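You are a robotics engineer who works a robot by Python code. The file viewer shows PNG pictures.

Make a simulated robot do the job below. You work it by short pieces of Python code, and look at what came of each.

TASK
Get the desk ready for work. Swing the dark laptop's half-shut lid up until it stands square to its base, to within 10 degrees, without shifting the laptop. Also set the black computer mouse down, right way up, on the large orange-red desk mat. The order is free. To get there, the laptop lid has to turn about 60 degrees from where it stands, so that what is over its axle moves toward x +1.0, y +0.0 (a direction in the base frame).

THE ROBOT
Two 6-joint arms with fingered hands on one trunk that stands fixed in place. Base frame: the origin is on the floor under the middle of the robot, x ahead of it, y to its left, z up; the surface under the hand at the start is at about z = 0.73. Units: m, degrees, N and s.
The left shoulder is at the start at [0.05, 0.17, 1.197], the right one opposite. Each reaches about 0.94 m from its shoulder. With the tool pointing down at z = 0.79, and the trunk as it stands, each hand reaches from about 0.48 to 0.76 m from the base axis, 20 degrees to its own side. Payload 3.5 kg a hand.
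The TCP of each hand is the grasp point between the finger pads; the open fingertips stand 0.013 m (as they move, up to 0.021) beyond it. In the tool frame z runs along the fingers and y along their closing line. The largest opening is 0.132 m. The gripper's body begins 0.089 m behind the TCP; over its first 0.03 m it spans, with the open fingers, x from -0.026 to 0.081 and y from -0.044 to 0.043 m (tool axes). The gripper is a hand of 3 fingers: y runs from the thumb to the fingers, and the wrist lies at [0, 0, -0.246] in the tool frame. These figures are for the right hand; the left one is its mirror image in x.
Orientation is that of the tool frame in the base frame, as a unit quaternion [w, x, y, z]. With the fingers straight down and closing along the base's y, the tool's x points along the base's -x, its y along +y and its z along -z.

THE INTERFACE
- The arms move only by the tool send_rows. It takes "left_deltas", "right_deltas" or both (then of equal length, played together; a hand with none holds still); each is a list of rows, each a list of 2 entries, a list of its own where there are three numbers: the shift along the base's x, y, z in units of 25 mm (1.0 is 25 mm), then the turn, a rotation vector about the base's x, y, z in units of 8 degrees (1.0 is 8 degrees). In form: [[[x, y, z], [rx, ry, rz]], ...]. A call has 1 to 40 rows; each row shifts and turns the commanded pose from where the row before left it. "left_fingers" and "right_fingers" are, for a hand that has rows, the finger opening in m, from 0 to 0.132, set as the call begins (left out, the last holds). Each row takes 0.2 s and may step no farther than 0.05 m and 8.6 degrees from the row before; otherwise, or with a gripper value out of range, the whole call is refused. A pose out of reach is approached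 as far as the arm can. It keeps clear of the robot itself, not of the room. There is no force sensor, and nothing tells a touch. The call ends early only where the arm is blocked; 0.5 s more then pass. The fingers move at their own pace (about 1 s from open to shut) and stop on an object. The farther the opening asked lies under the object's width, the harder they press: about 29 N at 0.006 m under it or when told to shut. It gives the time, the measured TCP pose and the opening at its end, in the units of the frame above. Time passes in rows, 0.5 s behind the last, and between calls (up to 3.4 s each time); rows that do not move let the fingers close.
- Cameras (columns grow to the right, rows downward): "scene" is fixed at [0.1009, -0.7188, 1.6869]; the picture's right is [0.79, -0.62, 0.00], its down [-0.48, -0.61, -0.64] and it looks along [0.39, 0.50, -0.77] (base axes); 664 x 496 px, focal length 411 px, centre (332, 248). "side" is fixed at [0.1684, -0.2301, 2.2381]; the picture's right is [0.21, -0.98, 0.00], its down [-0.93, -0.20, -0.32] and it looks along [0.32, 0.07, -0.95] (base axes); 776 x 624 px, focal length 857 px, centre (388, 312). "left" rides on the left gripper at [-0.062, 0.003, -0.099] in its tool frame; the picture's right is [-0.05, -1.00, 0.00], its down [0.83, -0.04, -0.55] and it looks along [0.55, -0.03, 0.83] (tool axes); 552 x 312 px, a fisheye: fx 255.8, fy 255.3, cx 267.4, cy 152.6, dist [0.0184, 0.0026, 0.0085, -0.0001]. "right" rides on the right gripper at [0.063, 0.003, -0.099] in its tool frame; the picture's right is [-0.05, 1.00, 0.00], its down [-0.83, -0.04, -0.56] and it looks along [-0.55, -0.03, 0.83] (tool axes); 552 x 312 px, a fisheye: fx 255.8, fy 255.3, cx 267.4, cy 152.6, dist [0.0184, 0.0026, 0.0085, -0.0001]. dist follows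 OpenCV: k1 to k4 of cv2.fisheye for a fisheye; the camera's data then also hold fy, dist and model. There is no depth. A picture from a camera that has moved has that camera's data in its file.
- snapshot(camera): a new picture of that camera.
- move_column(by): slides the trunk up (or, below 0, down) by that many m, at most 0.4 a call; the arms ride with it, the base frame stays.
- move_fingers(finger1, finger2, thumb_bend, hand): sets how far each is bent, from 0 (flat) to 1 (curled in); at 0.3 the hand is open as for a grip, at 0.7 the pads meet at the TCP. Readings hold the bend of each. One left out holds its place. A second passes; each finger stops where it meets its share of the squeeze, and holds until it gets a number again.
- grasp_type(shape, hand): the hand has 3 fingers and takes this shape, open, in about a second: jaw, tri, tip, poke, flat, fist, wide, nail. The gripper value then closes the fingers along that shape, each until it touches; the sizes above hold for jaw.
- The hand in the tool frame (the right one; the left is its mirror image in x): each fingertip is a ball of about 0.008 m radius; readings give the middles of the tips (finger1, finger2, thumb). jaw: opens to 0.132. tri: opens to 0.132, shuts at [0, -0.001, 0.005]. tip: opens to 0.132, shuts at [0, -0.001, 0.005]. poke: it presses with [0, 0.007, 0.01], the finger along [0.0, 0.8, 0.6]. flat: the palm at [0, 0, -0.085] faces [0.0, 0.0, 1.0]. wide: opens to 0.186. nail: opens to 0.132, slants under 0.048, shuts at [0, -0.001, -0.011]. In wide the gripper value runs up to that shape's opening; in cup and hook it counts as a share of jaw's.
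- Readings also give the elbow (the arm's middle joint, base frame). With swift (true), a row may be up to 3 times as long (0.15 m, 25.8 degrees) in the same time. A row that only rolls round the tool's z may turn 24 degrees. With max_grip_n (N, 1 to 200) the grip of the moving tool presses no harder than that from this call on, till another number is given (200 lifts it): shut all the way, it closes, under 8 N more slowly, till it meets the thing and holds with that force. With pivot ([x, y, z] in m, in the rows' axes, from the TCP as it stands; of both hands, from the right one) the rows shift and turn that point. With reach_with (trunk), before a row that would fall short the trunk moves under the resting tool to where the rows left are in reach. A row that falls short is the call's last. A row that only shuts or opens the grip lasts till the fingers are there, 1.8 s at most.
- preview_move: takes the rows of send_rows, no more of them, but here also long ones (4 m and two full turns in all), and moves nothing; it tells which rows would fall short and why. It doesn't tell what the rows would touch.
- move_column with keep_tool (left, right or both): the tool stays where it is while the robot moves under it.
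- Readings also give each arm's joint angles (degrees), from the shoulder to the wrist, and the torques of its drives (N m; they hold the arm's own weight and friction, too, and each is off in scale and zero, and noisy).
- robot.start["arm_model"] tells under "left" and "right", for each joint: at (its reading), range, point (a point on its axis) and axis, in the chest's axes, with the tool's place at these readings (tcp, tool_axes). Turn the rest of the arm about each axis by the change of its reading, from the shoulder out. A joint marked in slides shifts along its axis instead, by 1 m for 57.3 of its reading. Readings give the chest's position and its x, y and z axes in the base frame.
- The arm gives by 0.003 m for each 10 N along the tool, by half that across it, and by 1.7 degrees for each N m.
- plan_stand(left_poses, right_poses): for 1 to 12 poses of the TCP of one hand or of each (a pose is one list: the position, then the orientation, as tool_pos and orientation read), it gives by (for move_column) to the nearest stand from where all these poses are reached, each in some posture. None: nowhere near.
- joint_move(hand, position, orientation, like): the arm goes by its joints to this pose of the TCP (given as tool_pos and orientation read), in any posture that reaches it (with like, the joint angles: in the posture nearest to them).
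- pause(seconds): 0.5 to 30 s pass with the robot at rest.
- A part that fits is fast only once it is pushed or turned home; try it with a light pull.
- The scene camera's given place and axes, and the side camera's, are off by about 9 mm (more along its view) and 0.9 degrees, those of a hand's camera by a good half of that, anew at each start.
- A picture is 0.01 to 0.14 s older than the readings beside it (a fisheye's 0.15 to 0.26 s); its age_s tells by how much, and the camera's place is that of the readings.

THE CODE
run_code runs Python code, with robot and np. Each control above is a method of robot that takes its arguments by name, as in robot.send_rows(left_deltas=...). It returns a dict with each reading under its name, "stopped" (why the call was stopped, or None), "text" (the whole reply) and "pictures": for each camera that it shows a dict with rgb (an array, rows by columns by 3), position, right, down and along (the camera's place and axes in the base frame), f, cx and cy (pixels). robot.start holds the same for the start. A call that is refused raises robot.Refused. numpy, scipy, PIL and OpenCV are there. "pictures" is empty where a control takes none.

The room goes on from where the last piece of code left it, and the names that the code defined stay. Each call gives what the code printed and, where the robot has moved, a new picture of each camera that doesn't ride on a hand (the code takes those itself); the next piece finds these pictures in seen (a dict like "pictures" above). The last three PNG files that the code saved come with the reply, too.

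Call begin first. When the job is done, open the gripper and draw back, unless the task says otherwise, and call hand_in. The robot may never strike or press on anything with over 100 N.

Request:
begin()

```text
The code runs in /workdir/runs/start0.
time_s: 0.0
left_tool_pos: [0.5127, 0.2558, 1.169]
left_orientation: [0.0, 0.0, 1.0, 0.001]
left_grip_width: 0.1318
left_shape: jaw
left_bend: [0.3, 0.3, 0.3]
left_fingertips: [[-0.0129, 0.0743, 0.0057], [0.0123, 0.074, 0.0046], [0.0004, -0.0747, 0.0046]]
left_joint angles: [10.5, 115.1, 0.0, 5.7, -0.1, -115.0, 79.5]
left_joint torques: [0.07, 10.41, -0.3, 10.71, -0.04, 0.04, -0.07]
left_elbow: [0.4231, 0.2394, 1.3733]
right_tool_pos: [0.5933, -0.1892, 1.0974]
right_orientation: [0.001, 0.0, 1.0, 0.001]
right_grip_width: 0.1317
right_shape: jaw
right_bend: [0.3, 0.3, 0.3]
right_fingertips: [[0.0122, 0.0746, 0.0044], [-0.0116, 0.0739, 0.0044], [-0.0004, -0.0746, 0.0044]]
right_joint angles: [2.1, 105.2, 0.0, 8.2, 0.1, -105.2, -92.0]
right_joint torques: [0.05, 12.6, -0.42, 6.05, 0.01, -0.01, 0.05]
right_elbow: [0.4952, -0.1883, 1.3168]
trunk travel left (down, up): [-0.682, 0.028]
chest position: [0.0005, 0.0003, 1.1966]
chest axes: [[1.0, 0.0, -0.0001], [0.0, 1.0, -0.0001], [0.0001, 0.0001, 1.0]]
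at 0 s; pictures: scene, side
```

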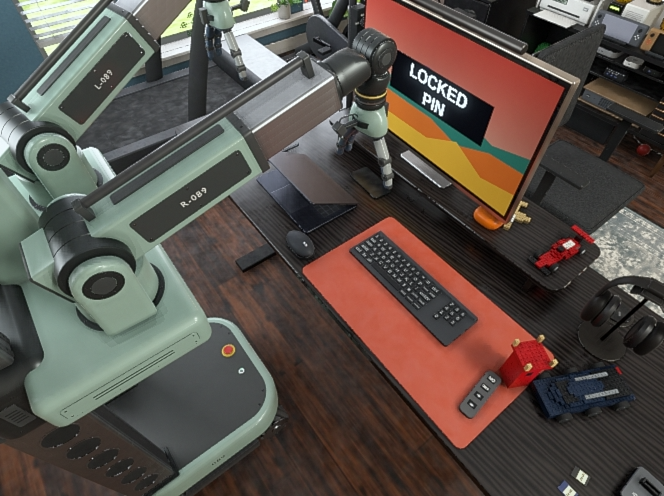

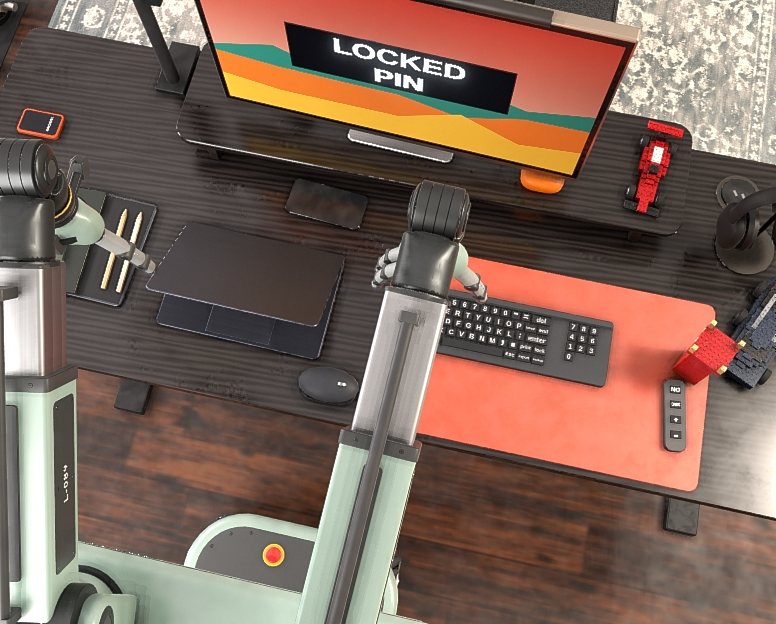

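```python
import numpy as np, cv2, json
from PIL import Image
print(robot.start.keys())
for k,v in robot.start['pictures'].items():
    print(k,{kk:vv for kk,vv in v.items() if kk!='rgb'})
print(robot.start['arm_model'])
def save(img,name,scale=1,box=None):
    im=Image.fromarray(np.asarray(img).astype(np.uint8))
    if box: im=im.crop(box)
    if scale!=1: im=im.resize((int(im.width*scale),int(im.height*scale)),Image.LANCZOS)
    im.save(name)
L=robot.snapshot(camera='left'); R=robot.snapshot(camera='right')
print(L['text'])
print({kk:vv for kk,vv in L['pictures']['left'].items() if kk!='rgb'})
save(L['pictures']['left']['rgb'],'l.png',2); save(R['pictures']['right']['rgb'],'r.png',2)
save(robot.start['pictures']['side']['rgb'],'s.png',4,(120,170,420,430))
```

```text
dict_keys(['stopped', 'text', 'time_s', 'left_tool_pos', 'left_orientation', 'left_grip_width', 'left_shape', 'left_bend', 'left_fingertips', 'left_joint angles', 'left_joint torques', 'left_elbow', 'right_tool_pos', 'right_orientation', 'right_grip_width', 'right_shape', 'right_bend', 'right_fingertips', 'right_joint angles', 'right_joint torques', 'right_elbow', 'trunk travel left (down, up)', 'chest position', 'chest axes', 'pictures', 'arm_model'])
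scene {'position': array([ 0.1009, -0.7188,  1.6869]), 'right': array([ 0.7882, -0.6154,  0.    ]), 'down': array([-0.4753, -0.6087, -0.6353]), 'along': array([ 0.391 ,  0.5007, -0.7723]), 'f': 411.1, 'cx': 332.0, 'cy': 248.0, 'age_s': 0.099}
right {'position': array([ 0.5302, -0.1854,  1.1963]), 'right': array([0.053 , 0.9986, 0.0014]), 'down': array([ 0.8301, -0.0448,  0.5559]), 'along': array([ 0.5552, -0.0283, -0.8312]), 'f': 255.8, 'cx': 267.4, 'cy': 152.6, 'fy': 255.3, 'dist': array([ 0.0184,  0.0026,  0.0085, -0.0001]), 'model': 'fisheye', 'age_s': 0.174}
left {'position': array([0.5737, 0.2604, 1.2701]), 'right': array([ 0.0501, -0.9987, -0.0013]), 'down': array([-0.8304, -0.0425,  0.5557]), 'along': array([-0.555 , -0.0267, -0.8314]), 'f': 255.8, 'cx': 267.4, 'cy': 152.6, 'fy': 255.3, 'dist': array([ 0.0184,  0.0026,  0.0085, -0.0001]), 'model': 'fisheye', 'age_s': 0.248}
side {'position': array([ 0.1684, -0.2301,  2.2381]), 'right': array([ 0.2085, -0.978 ,  0.    ]), 'down': array([-0.9254, -0.1973, -0.3235]), 'along': array([ 0.3164,  0.0675, -0.9462]), 'f': 857.2, 'cx': 388.0, 'cy': 312.0, 'age_s': 0.084}
{'left': {'at': [10.48, 115.06, 0.0, 5.68, -0.12, -115.0, 79.47], 'range': [[-107.0, 107.0], [38.0, 138.0], [0.0, 0.0], [0.0, 16.0], [-164.0, 164.0], [-115.0, 115.0], [-172.0, 172.0]], 'point': [[0.0499, 0.1699, -0.1293], [0.0498, 0.1699, 0.0007], [0.317, 0.2193, 0.1279], [0.4231, 0.239, 0.1783], [0.4231, 0.239, 0.1783], [0.5122, 0.2554, 0.2207], [0.5122, 0.2556, 0.1557]], 'axis': [[-0.0001, -0.0001, 1.0], [0.1819, -0.9833, -0.0001], [0.0, 0.0, 0.0], [0.8907, 0.1648, 0.4238], [-0.8907, -0.1648, -0.4238], [0.1828, -0.9831, -0.0019], [-0.0009, -0.0021, 1.0]], 'slides': [False, False, False, True, False, False, False], 'tcp': [0.5124, 0.256, -0.0256], 'tool_axes':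 [[-1.0, -0.0001, -0.0009], [-0.0001, 1.0, 0.0021], [0.0009, 0.0021, -1.0]]}, 'right': {'at': [2.07, 105.24, 0.0, 8.2, 0.09, -105.15, -92.03], 'range': [[-107.0, 107.0], [38.0, 138.0], [0.0, 0.0], [0.0, 16.0], [-164.0, 164.0], [-115.0, 115.0], [-172.0, 172.0]], 'point': [[0.0499, -0.1701, -0.1293], [0.0498, -0.1701, 0.0007], [0.3391, -0.1806, 0.0796], [0.4963, -0.1862, 0.1225], [0.4963, -0.1862, 0.1225], [0.5928, -0.1897, 0.1488], [0.5929, -0.1896, 0.0838]], 'axis': [[0.0001, 0.0001, -1.0], [-0.0361, -0.9993, -0.0001], [0.0, 0.0, 0.0], [0.9642, -0.0348, 0.263], [0.9642, -0.0348, 0.263], [-0.0357, -0.9994, -0.0016], [0.0018, 0.0015, -1.0]], 'slides': [False, False, False, True, False, False, False], 'tcp': [0.5932, -0.1893, -0.0975], 'tool_axes': [[-1.0, 0.0003, -0.0018], [0.0003, 1.0, 0.0015], [0.0018, 0.0015, -1.0]]}}
taken
{'position': array([0.5737, 0.2604, 1.2701]), 'right': array([ 0.0501, -0.9987, -0.0013]), 'down': array([-0.8304, -0.0425,  0.5557]), 'along': array([-0.555 , -0.0267, -0.8314]), 'f': 255.8, 'cx': 267.4, 'cy': 152.6, 'fy': 255.3, 'dist': array([ 0.0184,  0.0026,  0.0085, -0.0001]), 'model': 'fisheye', 'age_s': 0.248}
at 0 s; pictures: l.png, r.png, s.png
```

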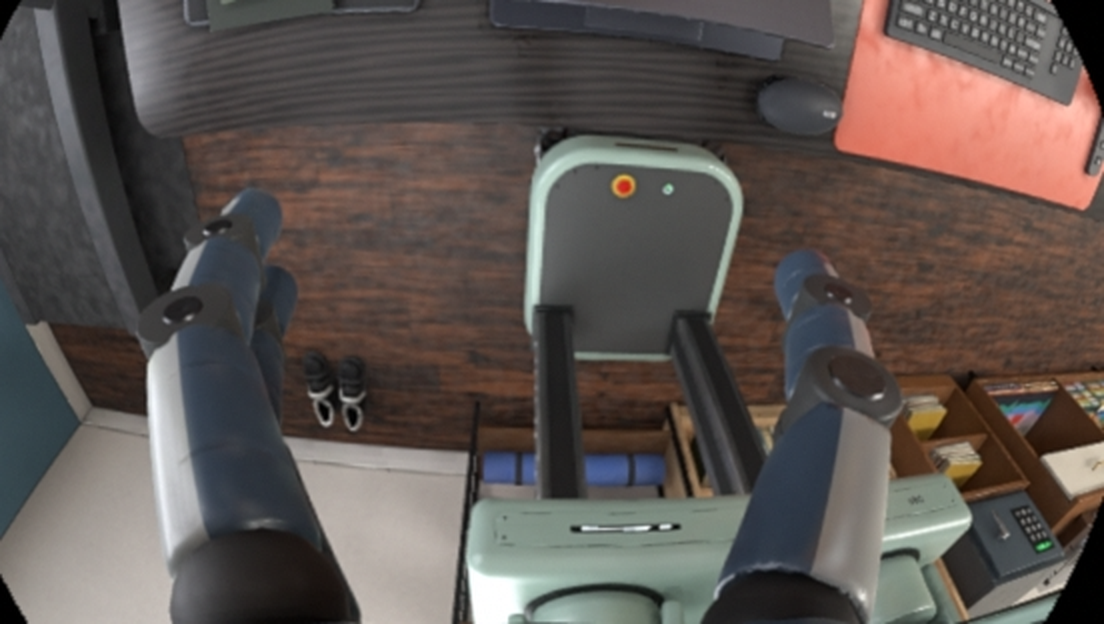

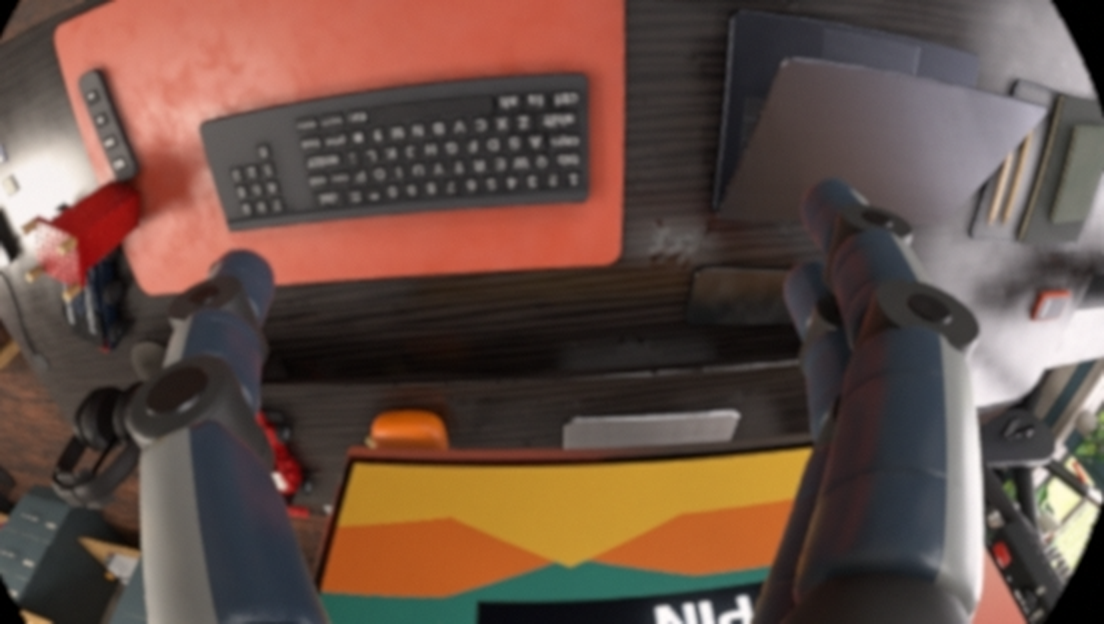

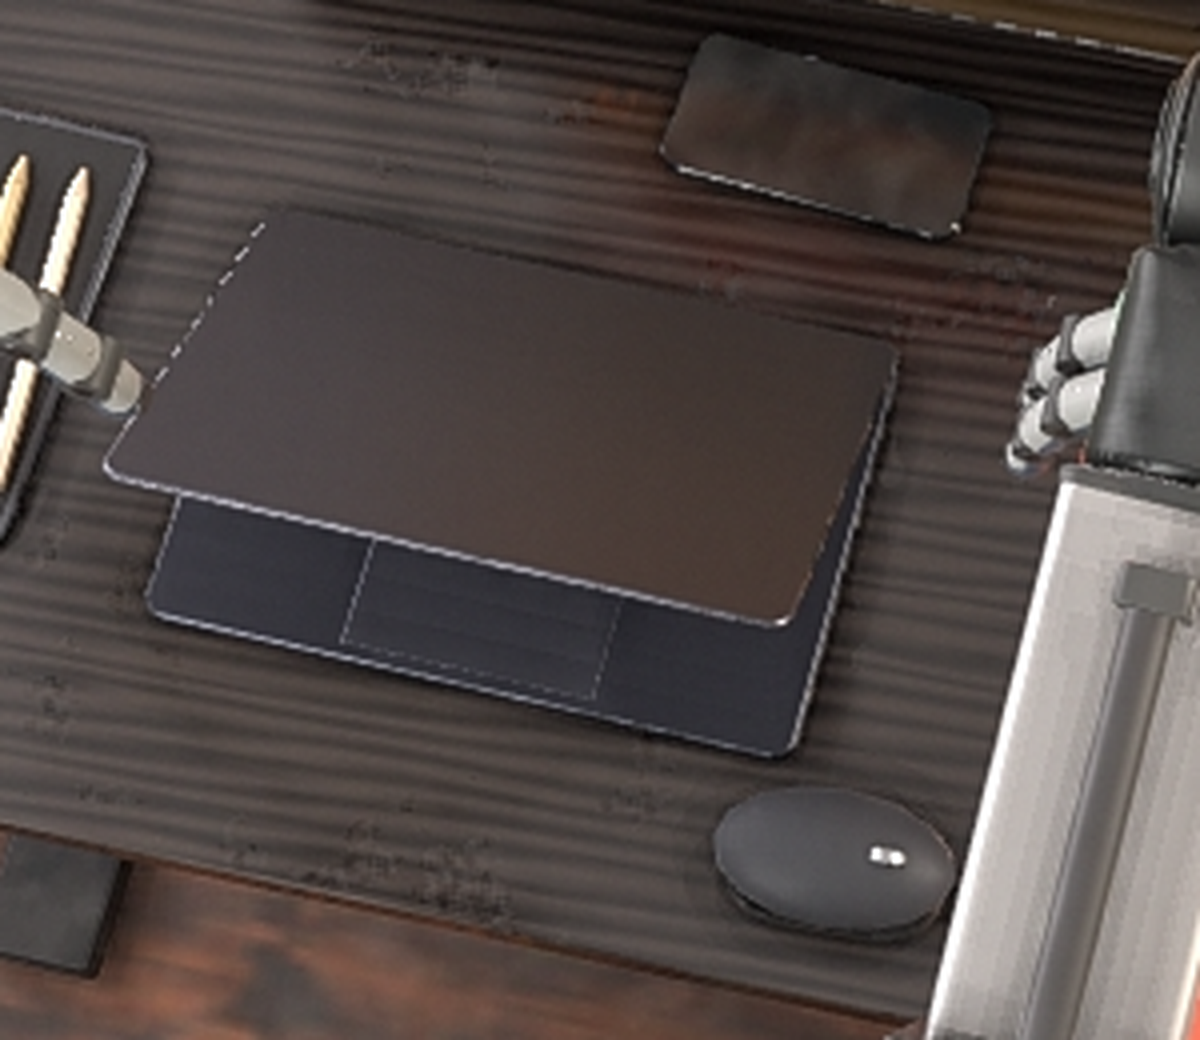

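```python
from scipy.spatial.transform import Rotation as Rot
def ray(cam,u,v):
    if cam.get('model')=='fisheye':
        K=np.array([[cam['f'],0,cam['cx']],[0,cam['fy'],cam['cy']],[0,0,1]])
        xd=(u-cam['cx'])/cam['f']; yd=(v-cam['cy'])/cam['fy']
        td=np.hypot(xd,yd); th=td; k=cam['dist']
        for _ in range(20):
            th=td/(1+k[0]*th**2+k[1]*th**4+k[2]*th**6+k[3]*th**8)
        s=np.sin(th)/max(td,1e-9)
        d=np.array([xd*s,yd*s,np.cos(th)])
    else:
        d=np.array([(u-cam['cx'])/cam['f'],(v-cam['cy'])/cam['f'],1.])
    w=d[0]*np.array(cam['right'])+d[1]*np.array(cam['down'])+d[2]*np.array(cam['along'])
    return np.array(cam['position']),w/np.linalg.norm(w)
def proj(cam,p):
    q=np.array(p)-cam['position']
    x,y,z=q@cam['right'],q@cam['down'],q@cam['along']
    if cam.get('model')=='fisheye':
        r=np.hypot(x,y); th=np.arctan2(r,z); k=cam['dist']
        td=th*(1+k[0]*th**2+k[1]*th**4+k[2]*th**6+k[3]*th**8)
        return np.array([cam['cx']+cam['f']*td*x/max(r,1e-9),cam['cy']+cam['fy']*td*y/max(r,1e-9)])
    return np.array([cam['cx']+cam['f']*x/z,cam['cy']+cam['f']*y/z])
def onz(cam,u,v,z):
    o,d=ray(cam,u,v); return o+d*(z-o[2])/d[2]
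def tri(*obs):
    A=np.zeros((3,3));b=np.zeros(3);rs=[]
    for cam,u,v in obs:
        o,d=ray(cam,u,v);M=np.eye(3)-np.outer(d,d);A+=M;b+=M@o;rs.append((o,M))
    p=np.linalg.solve(A,b)
    return p,[round(float(np.linalg.norm(M@(p-o))),4) for o,M in rs]
np.set_printoptions(precision=4,suppress=True)
P0=robot.start['pictures']; side=P0['side']; scene=P0['scene']; r0=R['pictures']['right']; l0=L['pictures']['left']
def s4(u,v): return (side,120+u/4,170+v/4)
for n,(u,v,z) in dict(baseFL=(145,612,.745),baseFR=(790,760,.745),baseBR=(900,350,.745),lidBL=(280,205,.745),mouse=(832,858,.755),phoneFL=(657,165,.735),phoneFR=(955,243,.735)).items():
    print(n,onz(*s4(u,v),z))
print('lid FR',tri(s4(790,628),(r0,785/2,58/2),(l0,833/2,46/2)))
print('lid FL',tri(s4(100,472),(r0,1047/2,106/2)))
print('base FR',tri(s4(790,760),(r0,733/2,10/2),(l0,782/2,59/2)))
print('base FL',tri(s4(145,612),(r0,979/2,55/2),(l0,490/2,25/2)))
print('mouse wheel',tri(s4(887,856),(l0,830/2,114/2),(scene,305,243)))
save(scene['rgb'],'s.png',6,(240,130,400,280))
```

```text
baseFL [0.5583 0.2874 0.745 ]
baseFR [ 0.5515 -0.0182  0.745 ]
baseBR [ 0.7568 -0.0218  0.745 ]
lidBL [0.768  0.2845 0.745 ]
mouse [ 0.5089 -0.0484  0.755 ]
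phoneFL [0.8303 0.1159 0.735 ]
phoneFR [ 0.8202 -0.0338  0.735 ]
lid FR (array([ 0.5749, -0.0098,  0.8364]), [0.0127, 0.0103, 0.005])
lid FL (array([0.5767, 0.2844, 0.8532]), [0.01, 0.01])
base FR (array([ 0.5454, -0.0112,  0.733 ]), [0.0105, 0.0109, 0.0047])
base FL (array([0.5499, 0.2971, 0.734 ]), [0.0127, 0.0101, 0.0074])
mouse wheel (array([ 0.5086, -0.0658,  0.7711]), [0.0084, 0.0097, 0.0056])
at 0 s; pictures: s.png
```

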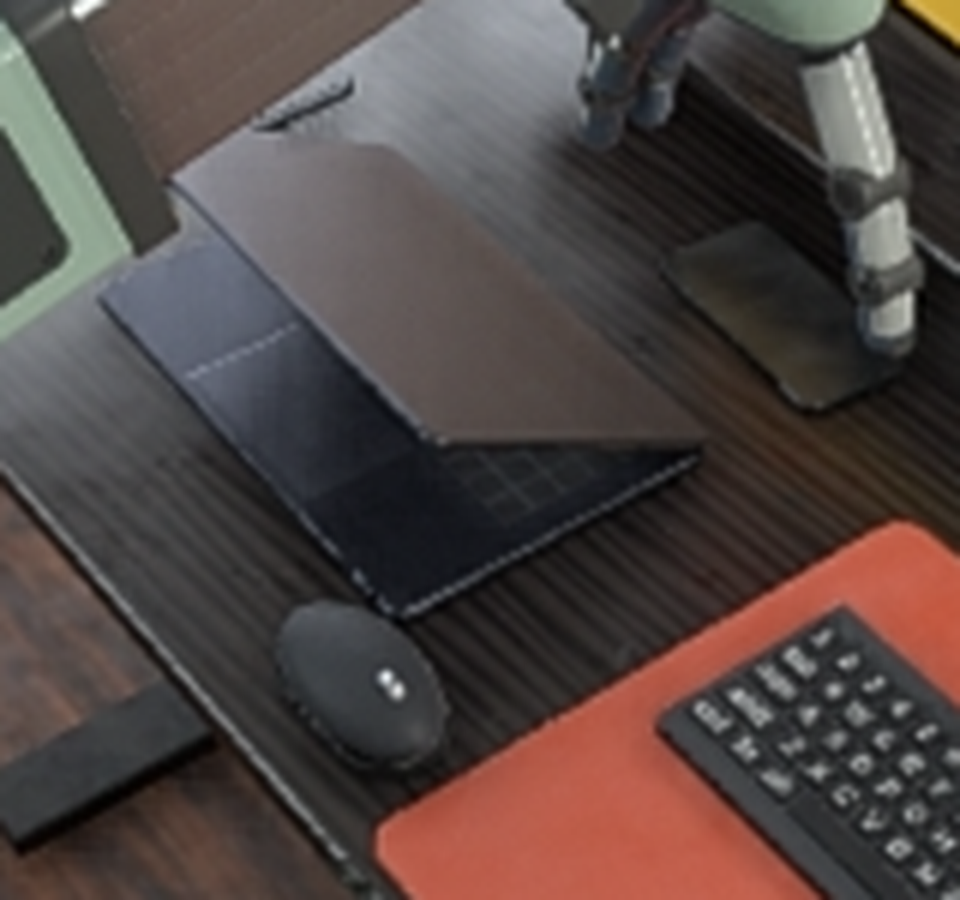

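```python
def q2R(q): return Rot.from_quat([q[1],q[2],q[3],q[0]])
def R2q(r):
    x,y,z,w=r.as_quat(); return [float(w),float(x),float(y),float(z)]
DOWN=q2R([0,0,1,0])
def rz(a): return Rot.from_euler('z',a,degrees=True)
def ry(a): return Rot.from_euler('y',a,degrees=True)
def rx(a): return Rot.from_euler('x',a,degrees=True)
last=robot.start
cmd={h:[np.array(last[h+'_tool_pos']),q2R(last[h+'_orientation'])] for h in('left','right')}
def sync(h):
    cmd[h]=[np.array(last[h+'_tool_pos']),q2R(last[h+'_orientation'])]
def mkrows(p0,r0,p1,r1,step=0.025,ang=6,n=None):
    dp=np.array(p1)-p0; rv=np.degrees((r1*r0.inv()).as_rotvec())
    if n is None: n=max(1,int(np.ceil(max(np.linalg.norm(dp)/step,np.linalg.norm(rv)/ang))))
    return [[list(map(float,dp/n/0.025)),list(map(float,rv/n/8))] for _ in range(n)]
def rep(h):
    p=np.array(last[h+'_tool_pos']); r=q2R(last[h+'_orientation'])
    print(h,'t',last['time_s'],'pos',p,'err',(p-cmd[h][0]),'rerr',np.degrees((r*cmd[h][1].inv()).as_rotvec()).round(2),'w',last[h+'_grip_width'],'stopped',last['stopped'])
    print('   q',last[h+'_joint angles'],'tq',last[h+'_joint torques'],'chestz',last['chest position'][2])
def go(h,p,r=None,step=0.025,ang=6,fingers=None,quiet=False,**kw):
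    global last
    if r is None: r=cmd[h][1]
    rows=mkrows(cmd[h][0],cmd[h][1],p,r,step,ang)
    for i in range(0,len(rows),40):
        a={h+'_deltas':rows[i:i+40]}
        if fingers is not None: a[h+'_fingers']=fingers
        last=robot.send_rows(**a,**kw)
        if last['stopped']: break
    cmd[h]=[np.array(p,float),r]
    if not quiet or last['stopped']: rep(h)
    if last['stopped']: print(last['text']); sync(h); raise RuntimeError('stopped')
    return last
def prev(h,p,r=None):
    if r is None: r=cmd[h][1]
    rows=mkrows(cmd[h][0],cmd[h][1],p,r,0.045,8)
    print(robot.preview_move(**{h+'_deltas':rows})['text'])
def snap(c):
    return robot.snapshot(camera=c)['pictures'][c]
prev('right',[0.52,-0.08,0.98],DOWN)
go('right',[0.52,-0.08,0.98],DOWN)
print(last['text'])
r1=snap('right'); save(r1['rgb'],'r1.png',2.5)
```

```text
every row is in reach
right fingertips at the last pose, as now bent (base frame): [[0.508, -0.006, 0.976], [0.532, -0.006, 0.976], [0.52, -0.155, 0.977]]
right t 2.2 pos [ 0.5192 -0.0772  0.9796] err [-0.0008  0.0028 -0.0004] rerr [ 0.11 -0.11  0.  ] w 0.1317 stopped None
   q [-11.1, 93.6, 0.0, 3.4, 0.0, -93.5, -78.9] tq [-0.23, 10.33, -0.27, 1.63, 0.09, 0.14, 0.07] chestz 1.1966
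time_s: 2.2
left_tool_pos: [0.5128, 0.256, 1.1693]
left_orientation: [0.0, 0.0, 1.0, 0.001]
left_grip_width: 0.1318
left_shape: jaw
left_bend: [0.3, 0.3, 0.3]
left_fingertips: [[-0.0129, 0.0743, 0.0057], [0.0123, 0.074, 0.0046], [0.0004, -0.0747, 0.0046]]
left_joint angles: [10.5, 115.1, 0.0, 5.7, -0.1, -115.0, 79.5]
left_joint torques: [-0.01, 10.48, -0.36, 10.7, 0.02, -0.02, -0.01]
left_elbow: [0.4231, 0.2394, 1.3733]
right_tool_pos: [0.5192, -0.0772, 0.9796]
right_orientation: [0.001, 0.0, 1.0, 0.001]
right_grip_width: 0.1317
right_shape: jaw
right_bend: [0.3, 0.3, 0.3]
right_fingertips: [[0.0122, 0.0746, 0.0044], [-0.0116, 0.0739, 0.0044], [-0.0004, -0.0746, 0.0044]]
right_joint angles: [-11.1, 93.6, 0.0, 3.4, 0.0, -93.5, -78.9]
right_joint torques: [-0.23, 10.33, -0.27, 1.63, 0.09, 0.14, 0.07]
right_elbow: [0.4215, -0.1003, 1.2216]
right joints allow a turn about the tool's z of: [250.0, -90.0]
trunk travel left (down, up): [-0.682, 0.028]
chest position: [0.0004, 0.0004, 1.1966]
chest axes: [[1.0, 0.0, 0.0], [0.0, 1.0, -0.0002], [0.0, 0.0002, 1.0]]
at 2 s; pictures: scene, side, r1.png
```

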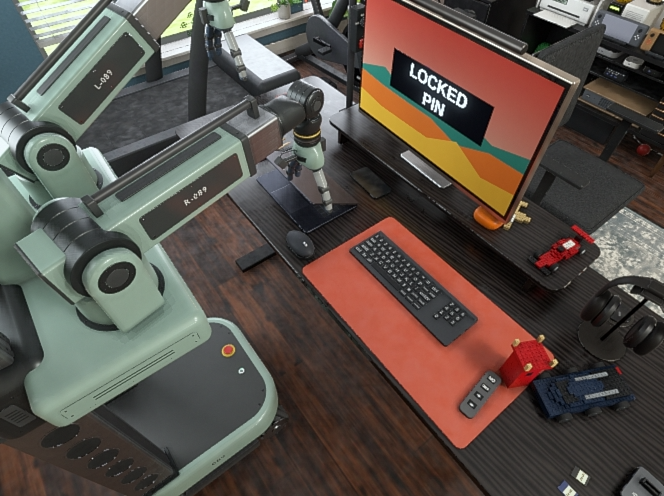

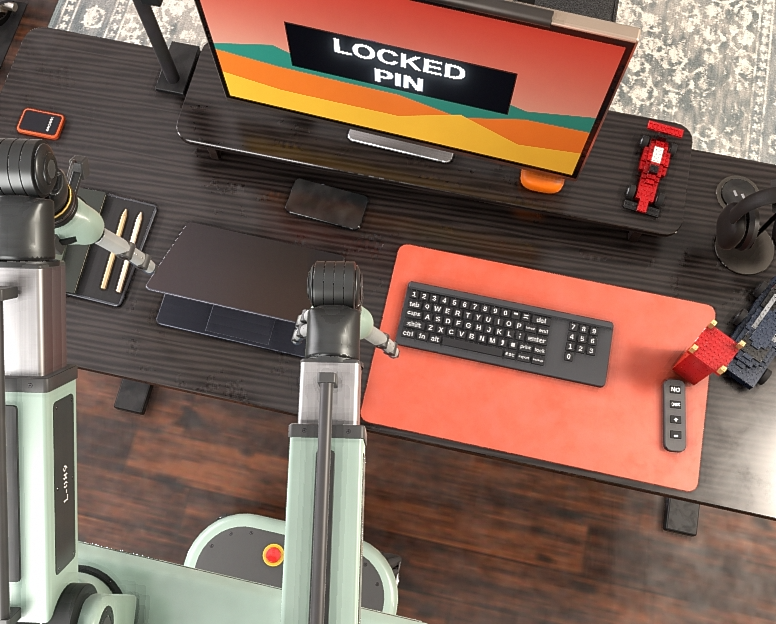

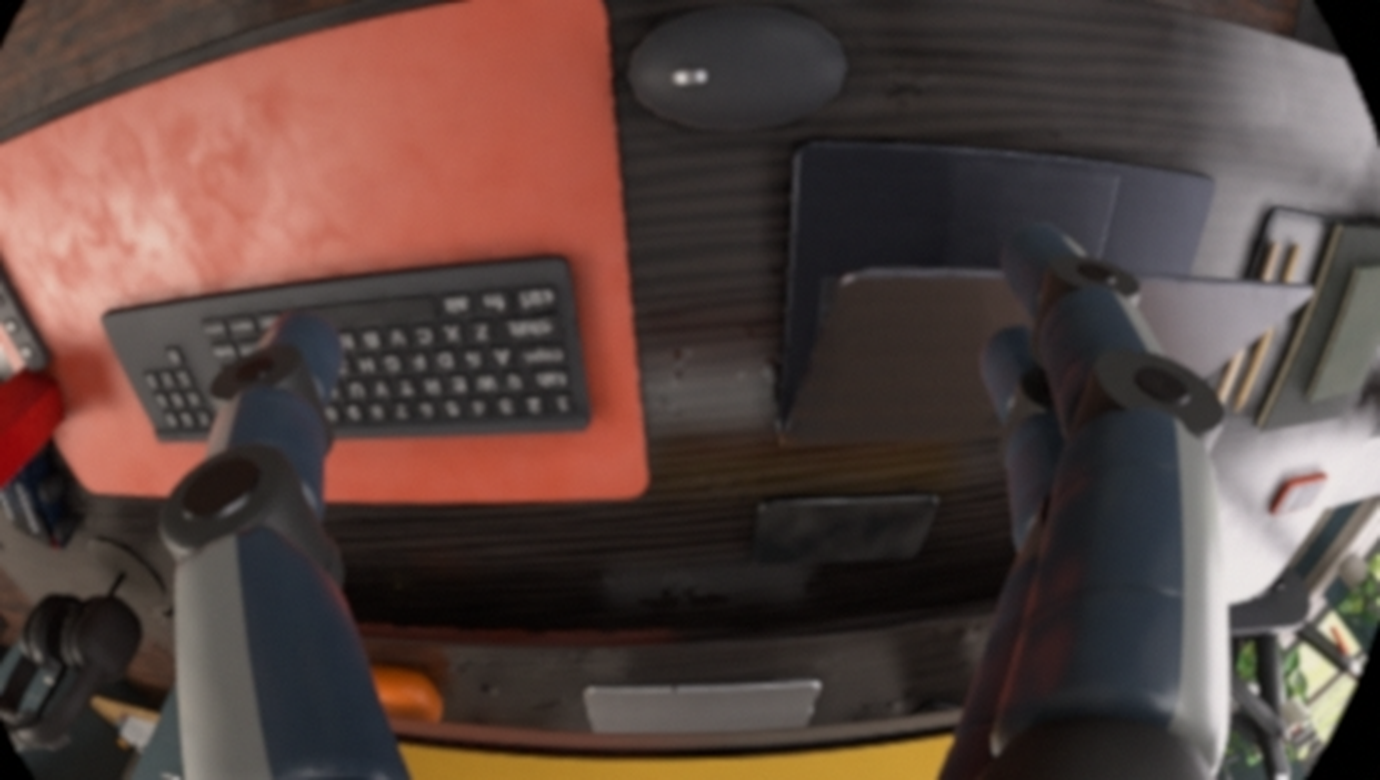

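```python
print(r1['position'])
G=rz(90)*DOWN
prev('right',[0.52,-0.12,0.96],G)
go('right',[0.52,-0.12,0.96],G)
last=robot.pause(seconds=0.5); rep('right')
r2=snap('right'); save(r2['rgb'],'r2.png',2.5)
go('right',[0.56,-0.16,0.87],G)
last=robot.pause(seconds=0.5); rep('right')
r3=snap('right'); save(r3['rgb'],'r3.png',2.5)
```

```text
[ 0.4568 -0.0739  1.0789]
every row is in reach
right fingertips at the last pose, as now bent (base frame): [[0.446, -0.131, 0.955], [0.446, -0.107, 0.955], [0.595, -0.119, 0.956]]
right t 5.8 pos [ 0.5197 -0.1178  0.9599] err [-0.0003  0.0022 -0.0001] rerr [-0.   -0.16 -1.3 ] w 0.1317 stopped None
   q [-6.3, 91.3, 0.0, 3.0, 0.0, -91.2, -172.4] tq [-0.02, 11.19, -0.37, 0.94, 0.03, -0.04, 0.04] chestz 1.1966
right t 6.3 pos [ 0.5197 -0.1178  0.9602] err [-0.0003  0.0022  0.0002] rerr [-0.   -0.16 -1.13] w 0.1317 stopped None
   q [-6.3, 91.3, 0.0, 3.0, 0.0, -91.2, -172.5] tq [-0.1, 10.84, -0.2, 0.61, -0.06, 0.05, 0.08] chestz 1.1966
right t 7.1 pos [ 0.5274 -0.1243  0.9423] err [-0.0326  0.0357  0.0723] rerr [-0.49  0.   -1.94] w 0.1317 stopped None
   q [-5.7, 89.0, 0.0, 3.4, -0.5, -89.0, -172.3] tq [-0.65, 10.44, -0.32, -0.23, -0.09, 0.11, 0.07] chestz 1.1966
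right t 7.6 pos [ 0.5275 -0.1242  0.9422] err [-0.0325  0.0358  0.0722] rerr [-0.65 -0.16 -1.94] w 0.1317 stopped None
   q [-5.7, 89.0, 0.0, 3.4, -0.6, -88.9, -172.2] tq [-0.21, 11.13, -0.35, -0.09, -0.06, 0.06, 0.05] chestz 1.1966
at 8 s; pictures: scene, side, r2.png, r3.png
```

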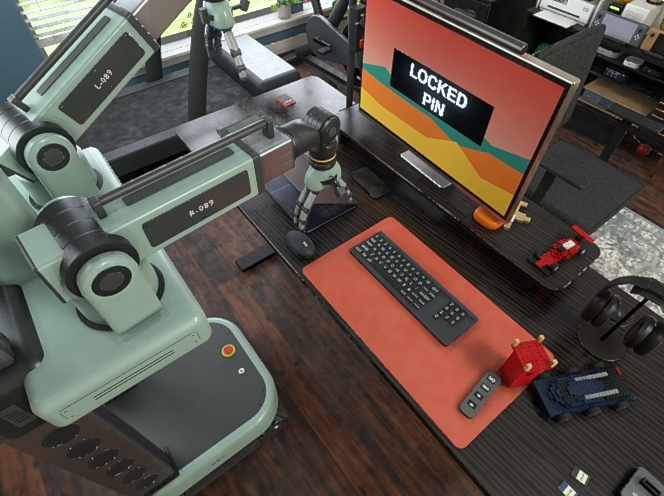

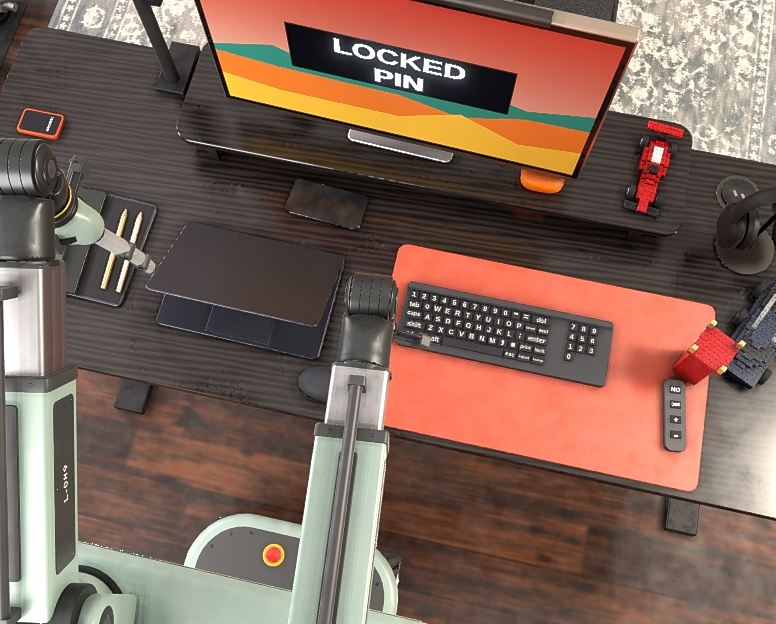

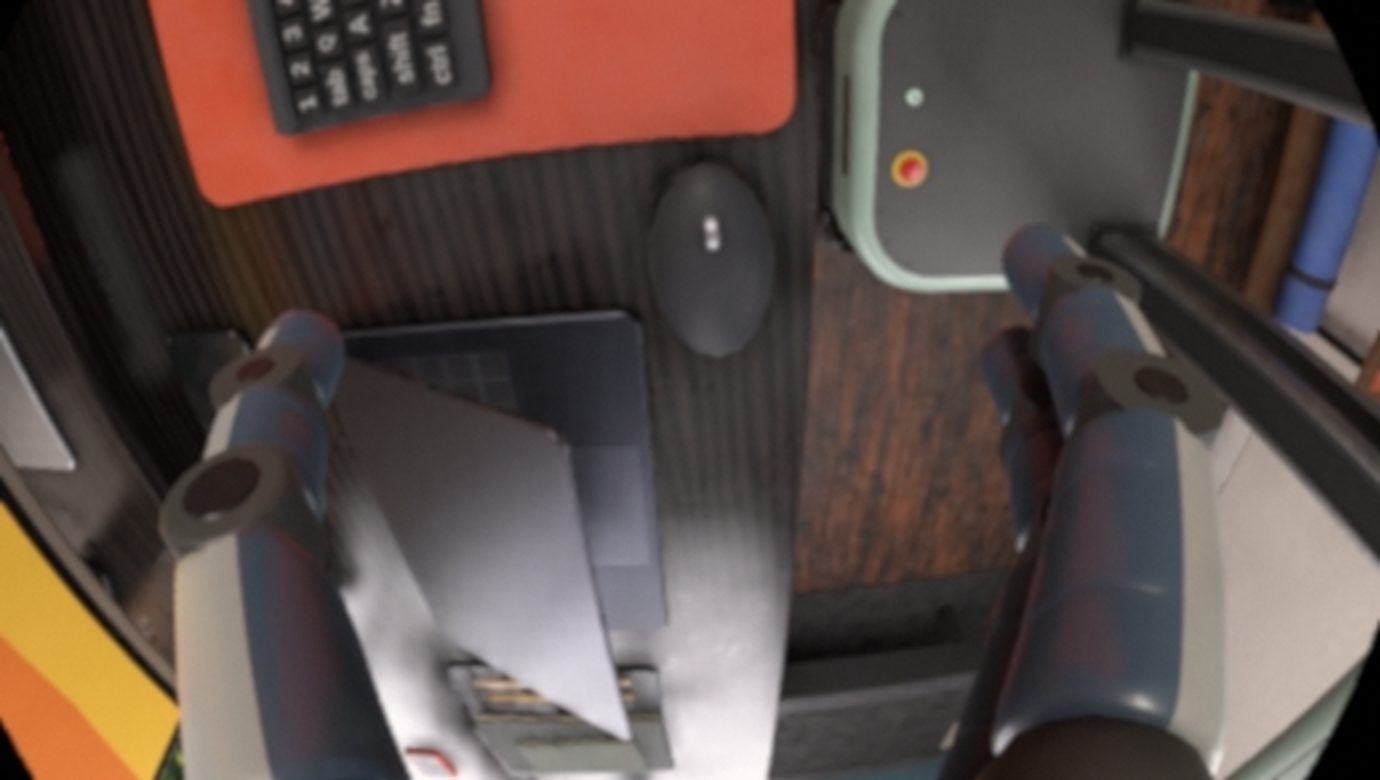

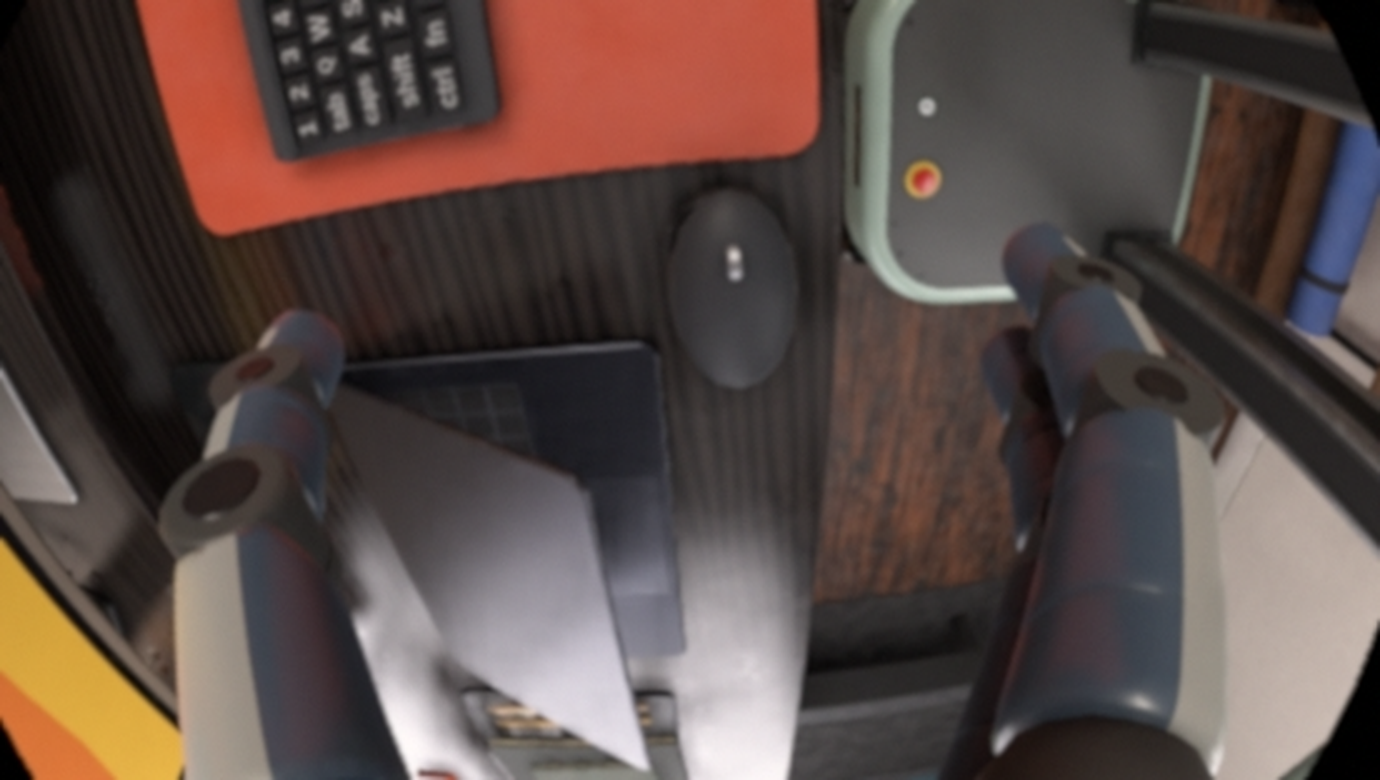

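```python
print(last['text'][-600:])
sync('right')
def go(h,p,r=None,step=0.025,ang=6,fingers=None,quiet=False,tol=0.008,**kw):
    global last
    if r is None: r=cmd[h][1]
    rows=mkrows(cmd[h][0],cmd[h][1],p,r,step,ang)
    for i in range(0,len(rows),40):
        a={h+'_deltas':rows[i:i+40]}
        if fingers is not None: a[h+'_fingers']=fingers
        last=robot.send_rows(**a,**kw)
        if last['stopped']: break
    cmd[h]=[np.array(p,float),r]
    e=np.linalg.norm(np.array(last[h+'_tool_pos'])-p)
    if not quiet or last['stopped'] or e>tol: rep(h)
    if last['stopped'] or e>tol: print(last['text']); sync(h); raise RuntimeError('stopped/short')
    return last
go('right',[0.47,-0.12,0.95],DOWN,ang=8)
last=robot.pause(seconds=0.5)
r4=snap('right'); save(r4['rgb'],'r4.png',2.5)
G=rz(-90)*DOWN
go('right',[0.505,-0.03,0.95],G,ang=8)
last=robot.pause(seconds=0.5); rep('right')
r5=snap('right'); save(r5['rgb'],'r5.png',2.5)
```

```text
right_tool_pos: [0.5275, -0.1242, 0.9422]
right_orientation: [-0.003, -0.695, 0.719, -0.005]
right_grip_width: 0.1317
right_shape: jaw
right_bend: [0.3, 0.3, 0.3]
right_fingertips: [[0.0122, 0.0746, 0.0044], [-0.0116, 0.0739, 0.0044], [-0.0004, -0.0746, 0.0044]]
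right_joint angles: [-5.7, 89.0, 0.0, 3.4, -0.6, -88.9, -172.2]
right_joint torques: [-0.21, 11.13, -0.35, -0.09, -0.06, 0.06, 0.05]
right_elbow: [0.4285, -0.1316, 1.1913]
trunk travel left (down, up): [-0.682, 0.028]
chest position: [0.0004, 0.0004, 1.1966]
chest axes: [[1.0, 0.0, -0.0001], [0.0, 1.0, -0.0002], [0.0001, 0.0002, 1.0]]
right t 10.5 pos [ 0.4708 -0.1172  0.9506] err [0.0008 0.0028 0.0006] rerr [0.34 0.11 0.23] w 0.1317 stopped None
   q [-6.9, 90.1, 0.0, 0.2, 0.3, -90.1, -83.3] tq [-0.27, 10.19, -0.33, 0.05, -0.03, -0.02, 0.07] chestz 1.1966
right t 14.7 pos [ 0.5068 -0.0289  0.9492] err [ 0.0018  0.0011 -0.0008] rerr [-0.24  0.08 -0.  ] w 0.1317 stopped None
   q [-17.3, 90.0, 0.0, 3.2, -0.2, -90.1, 17.3] tq [-0.28, 11.18, -0.46, 0.43, -0.01, -0.04, 0.05] chestz 1.1966
right t 15.2 pos [ 0.5068 -0.0288  0.9493] err [ 0.0018  0.0012 -0.0007] rerr [-0.24  0.08 -0.  ] w 0.1317 stopped None
   q [-17.3, 90.0, 0.0, 3.2, -0.2, -90.2, 17.3] tq [0.05, 10.85, -0.52, -0.01, -0.02, 0.08, 0.04] chestz 1.1966
at 15 s; pictures: scene, side, r4.png, r5.png
```

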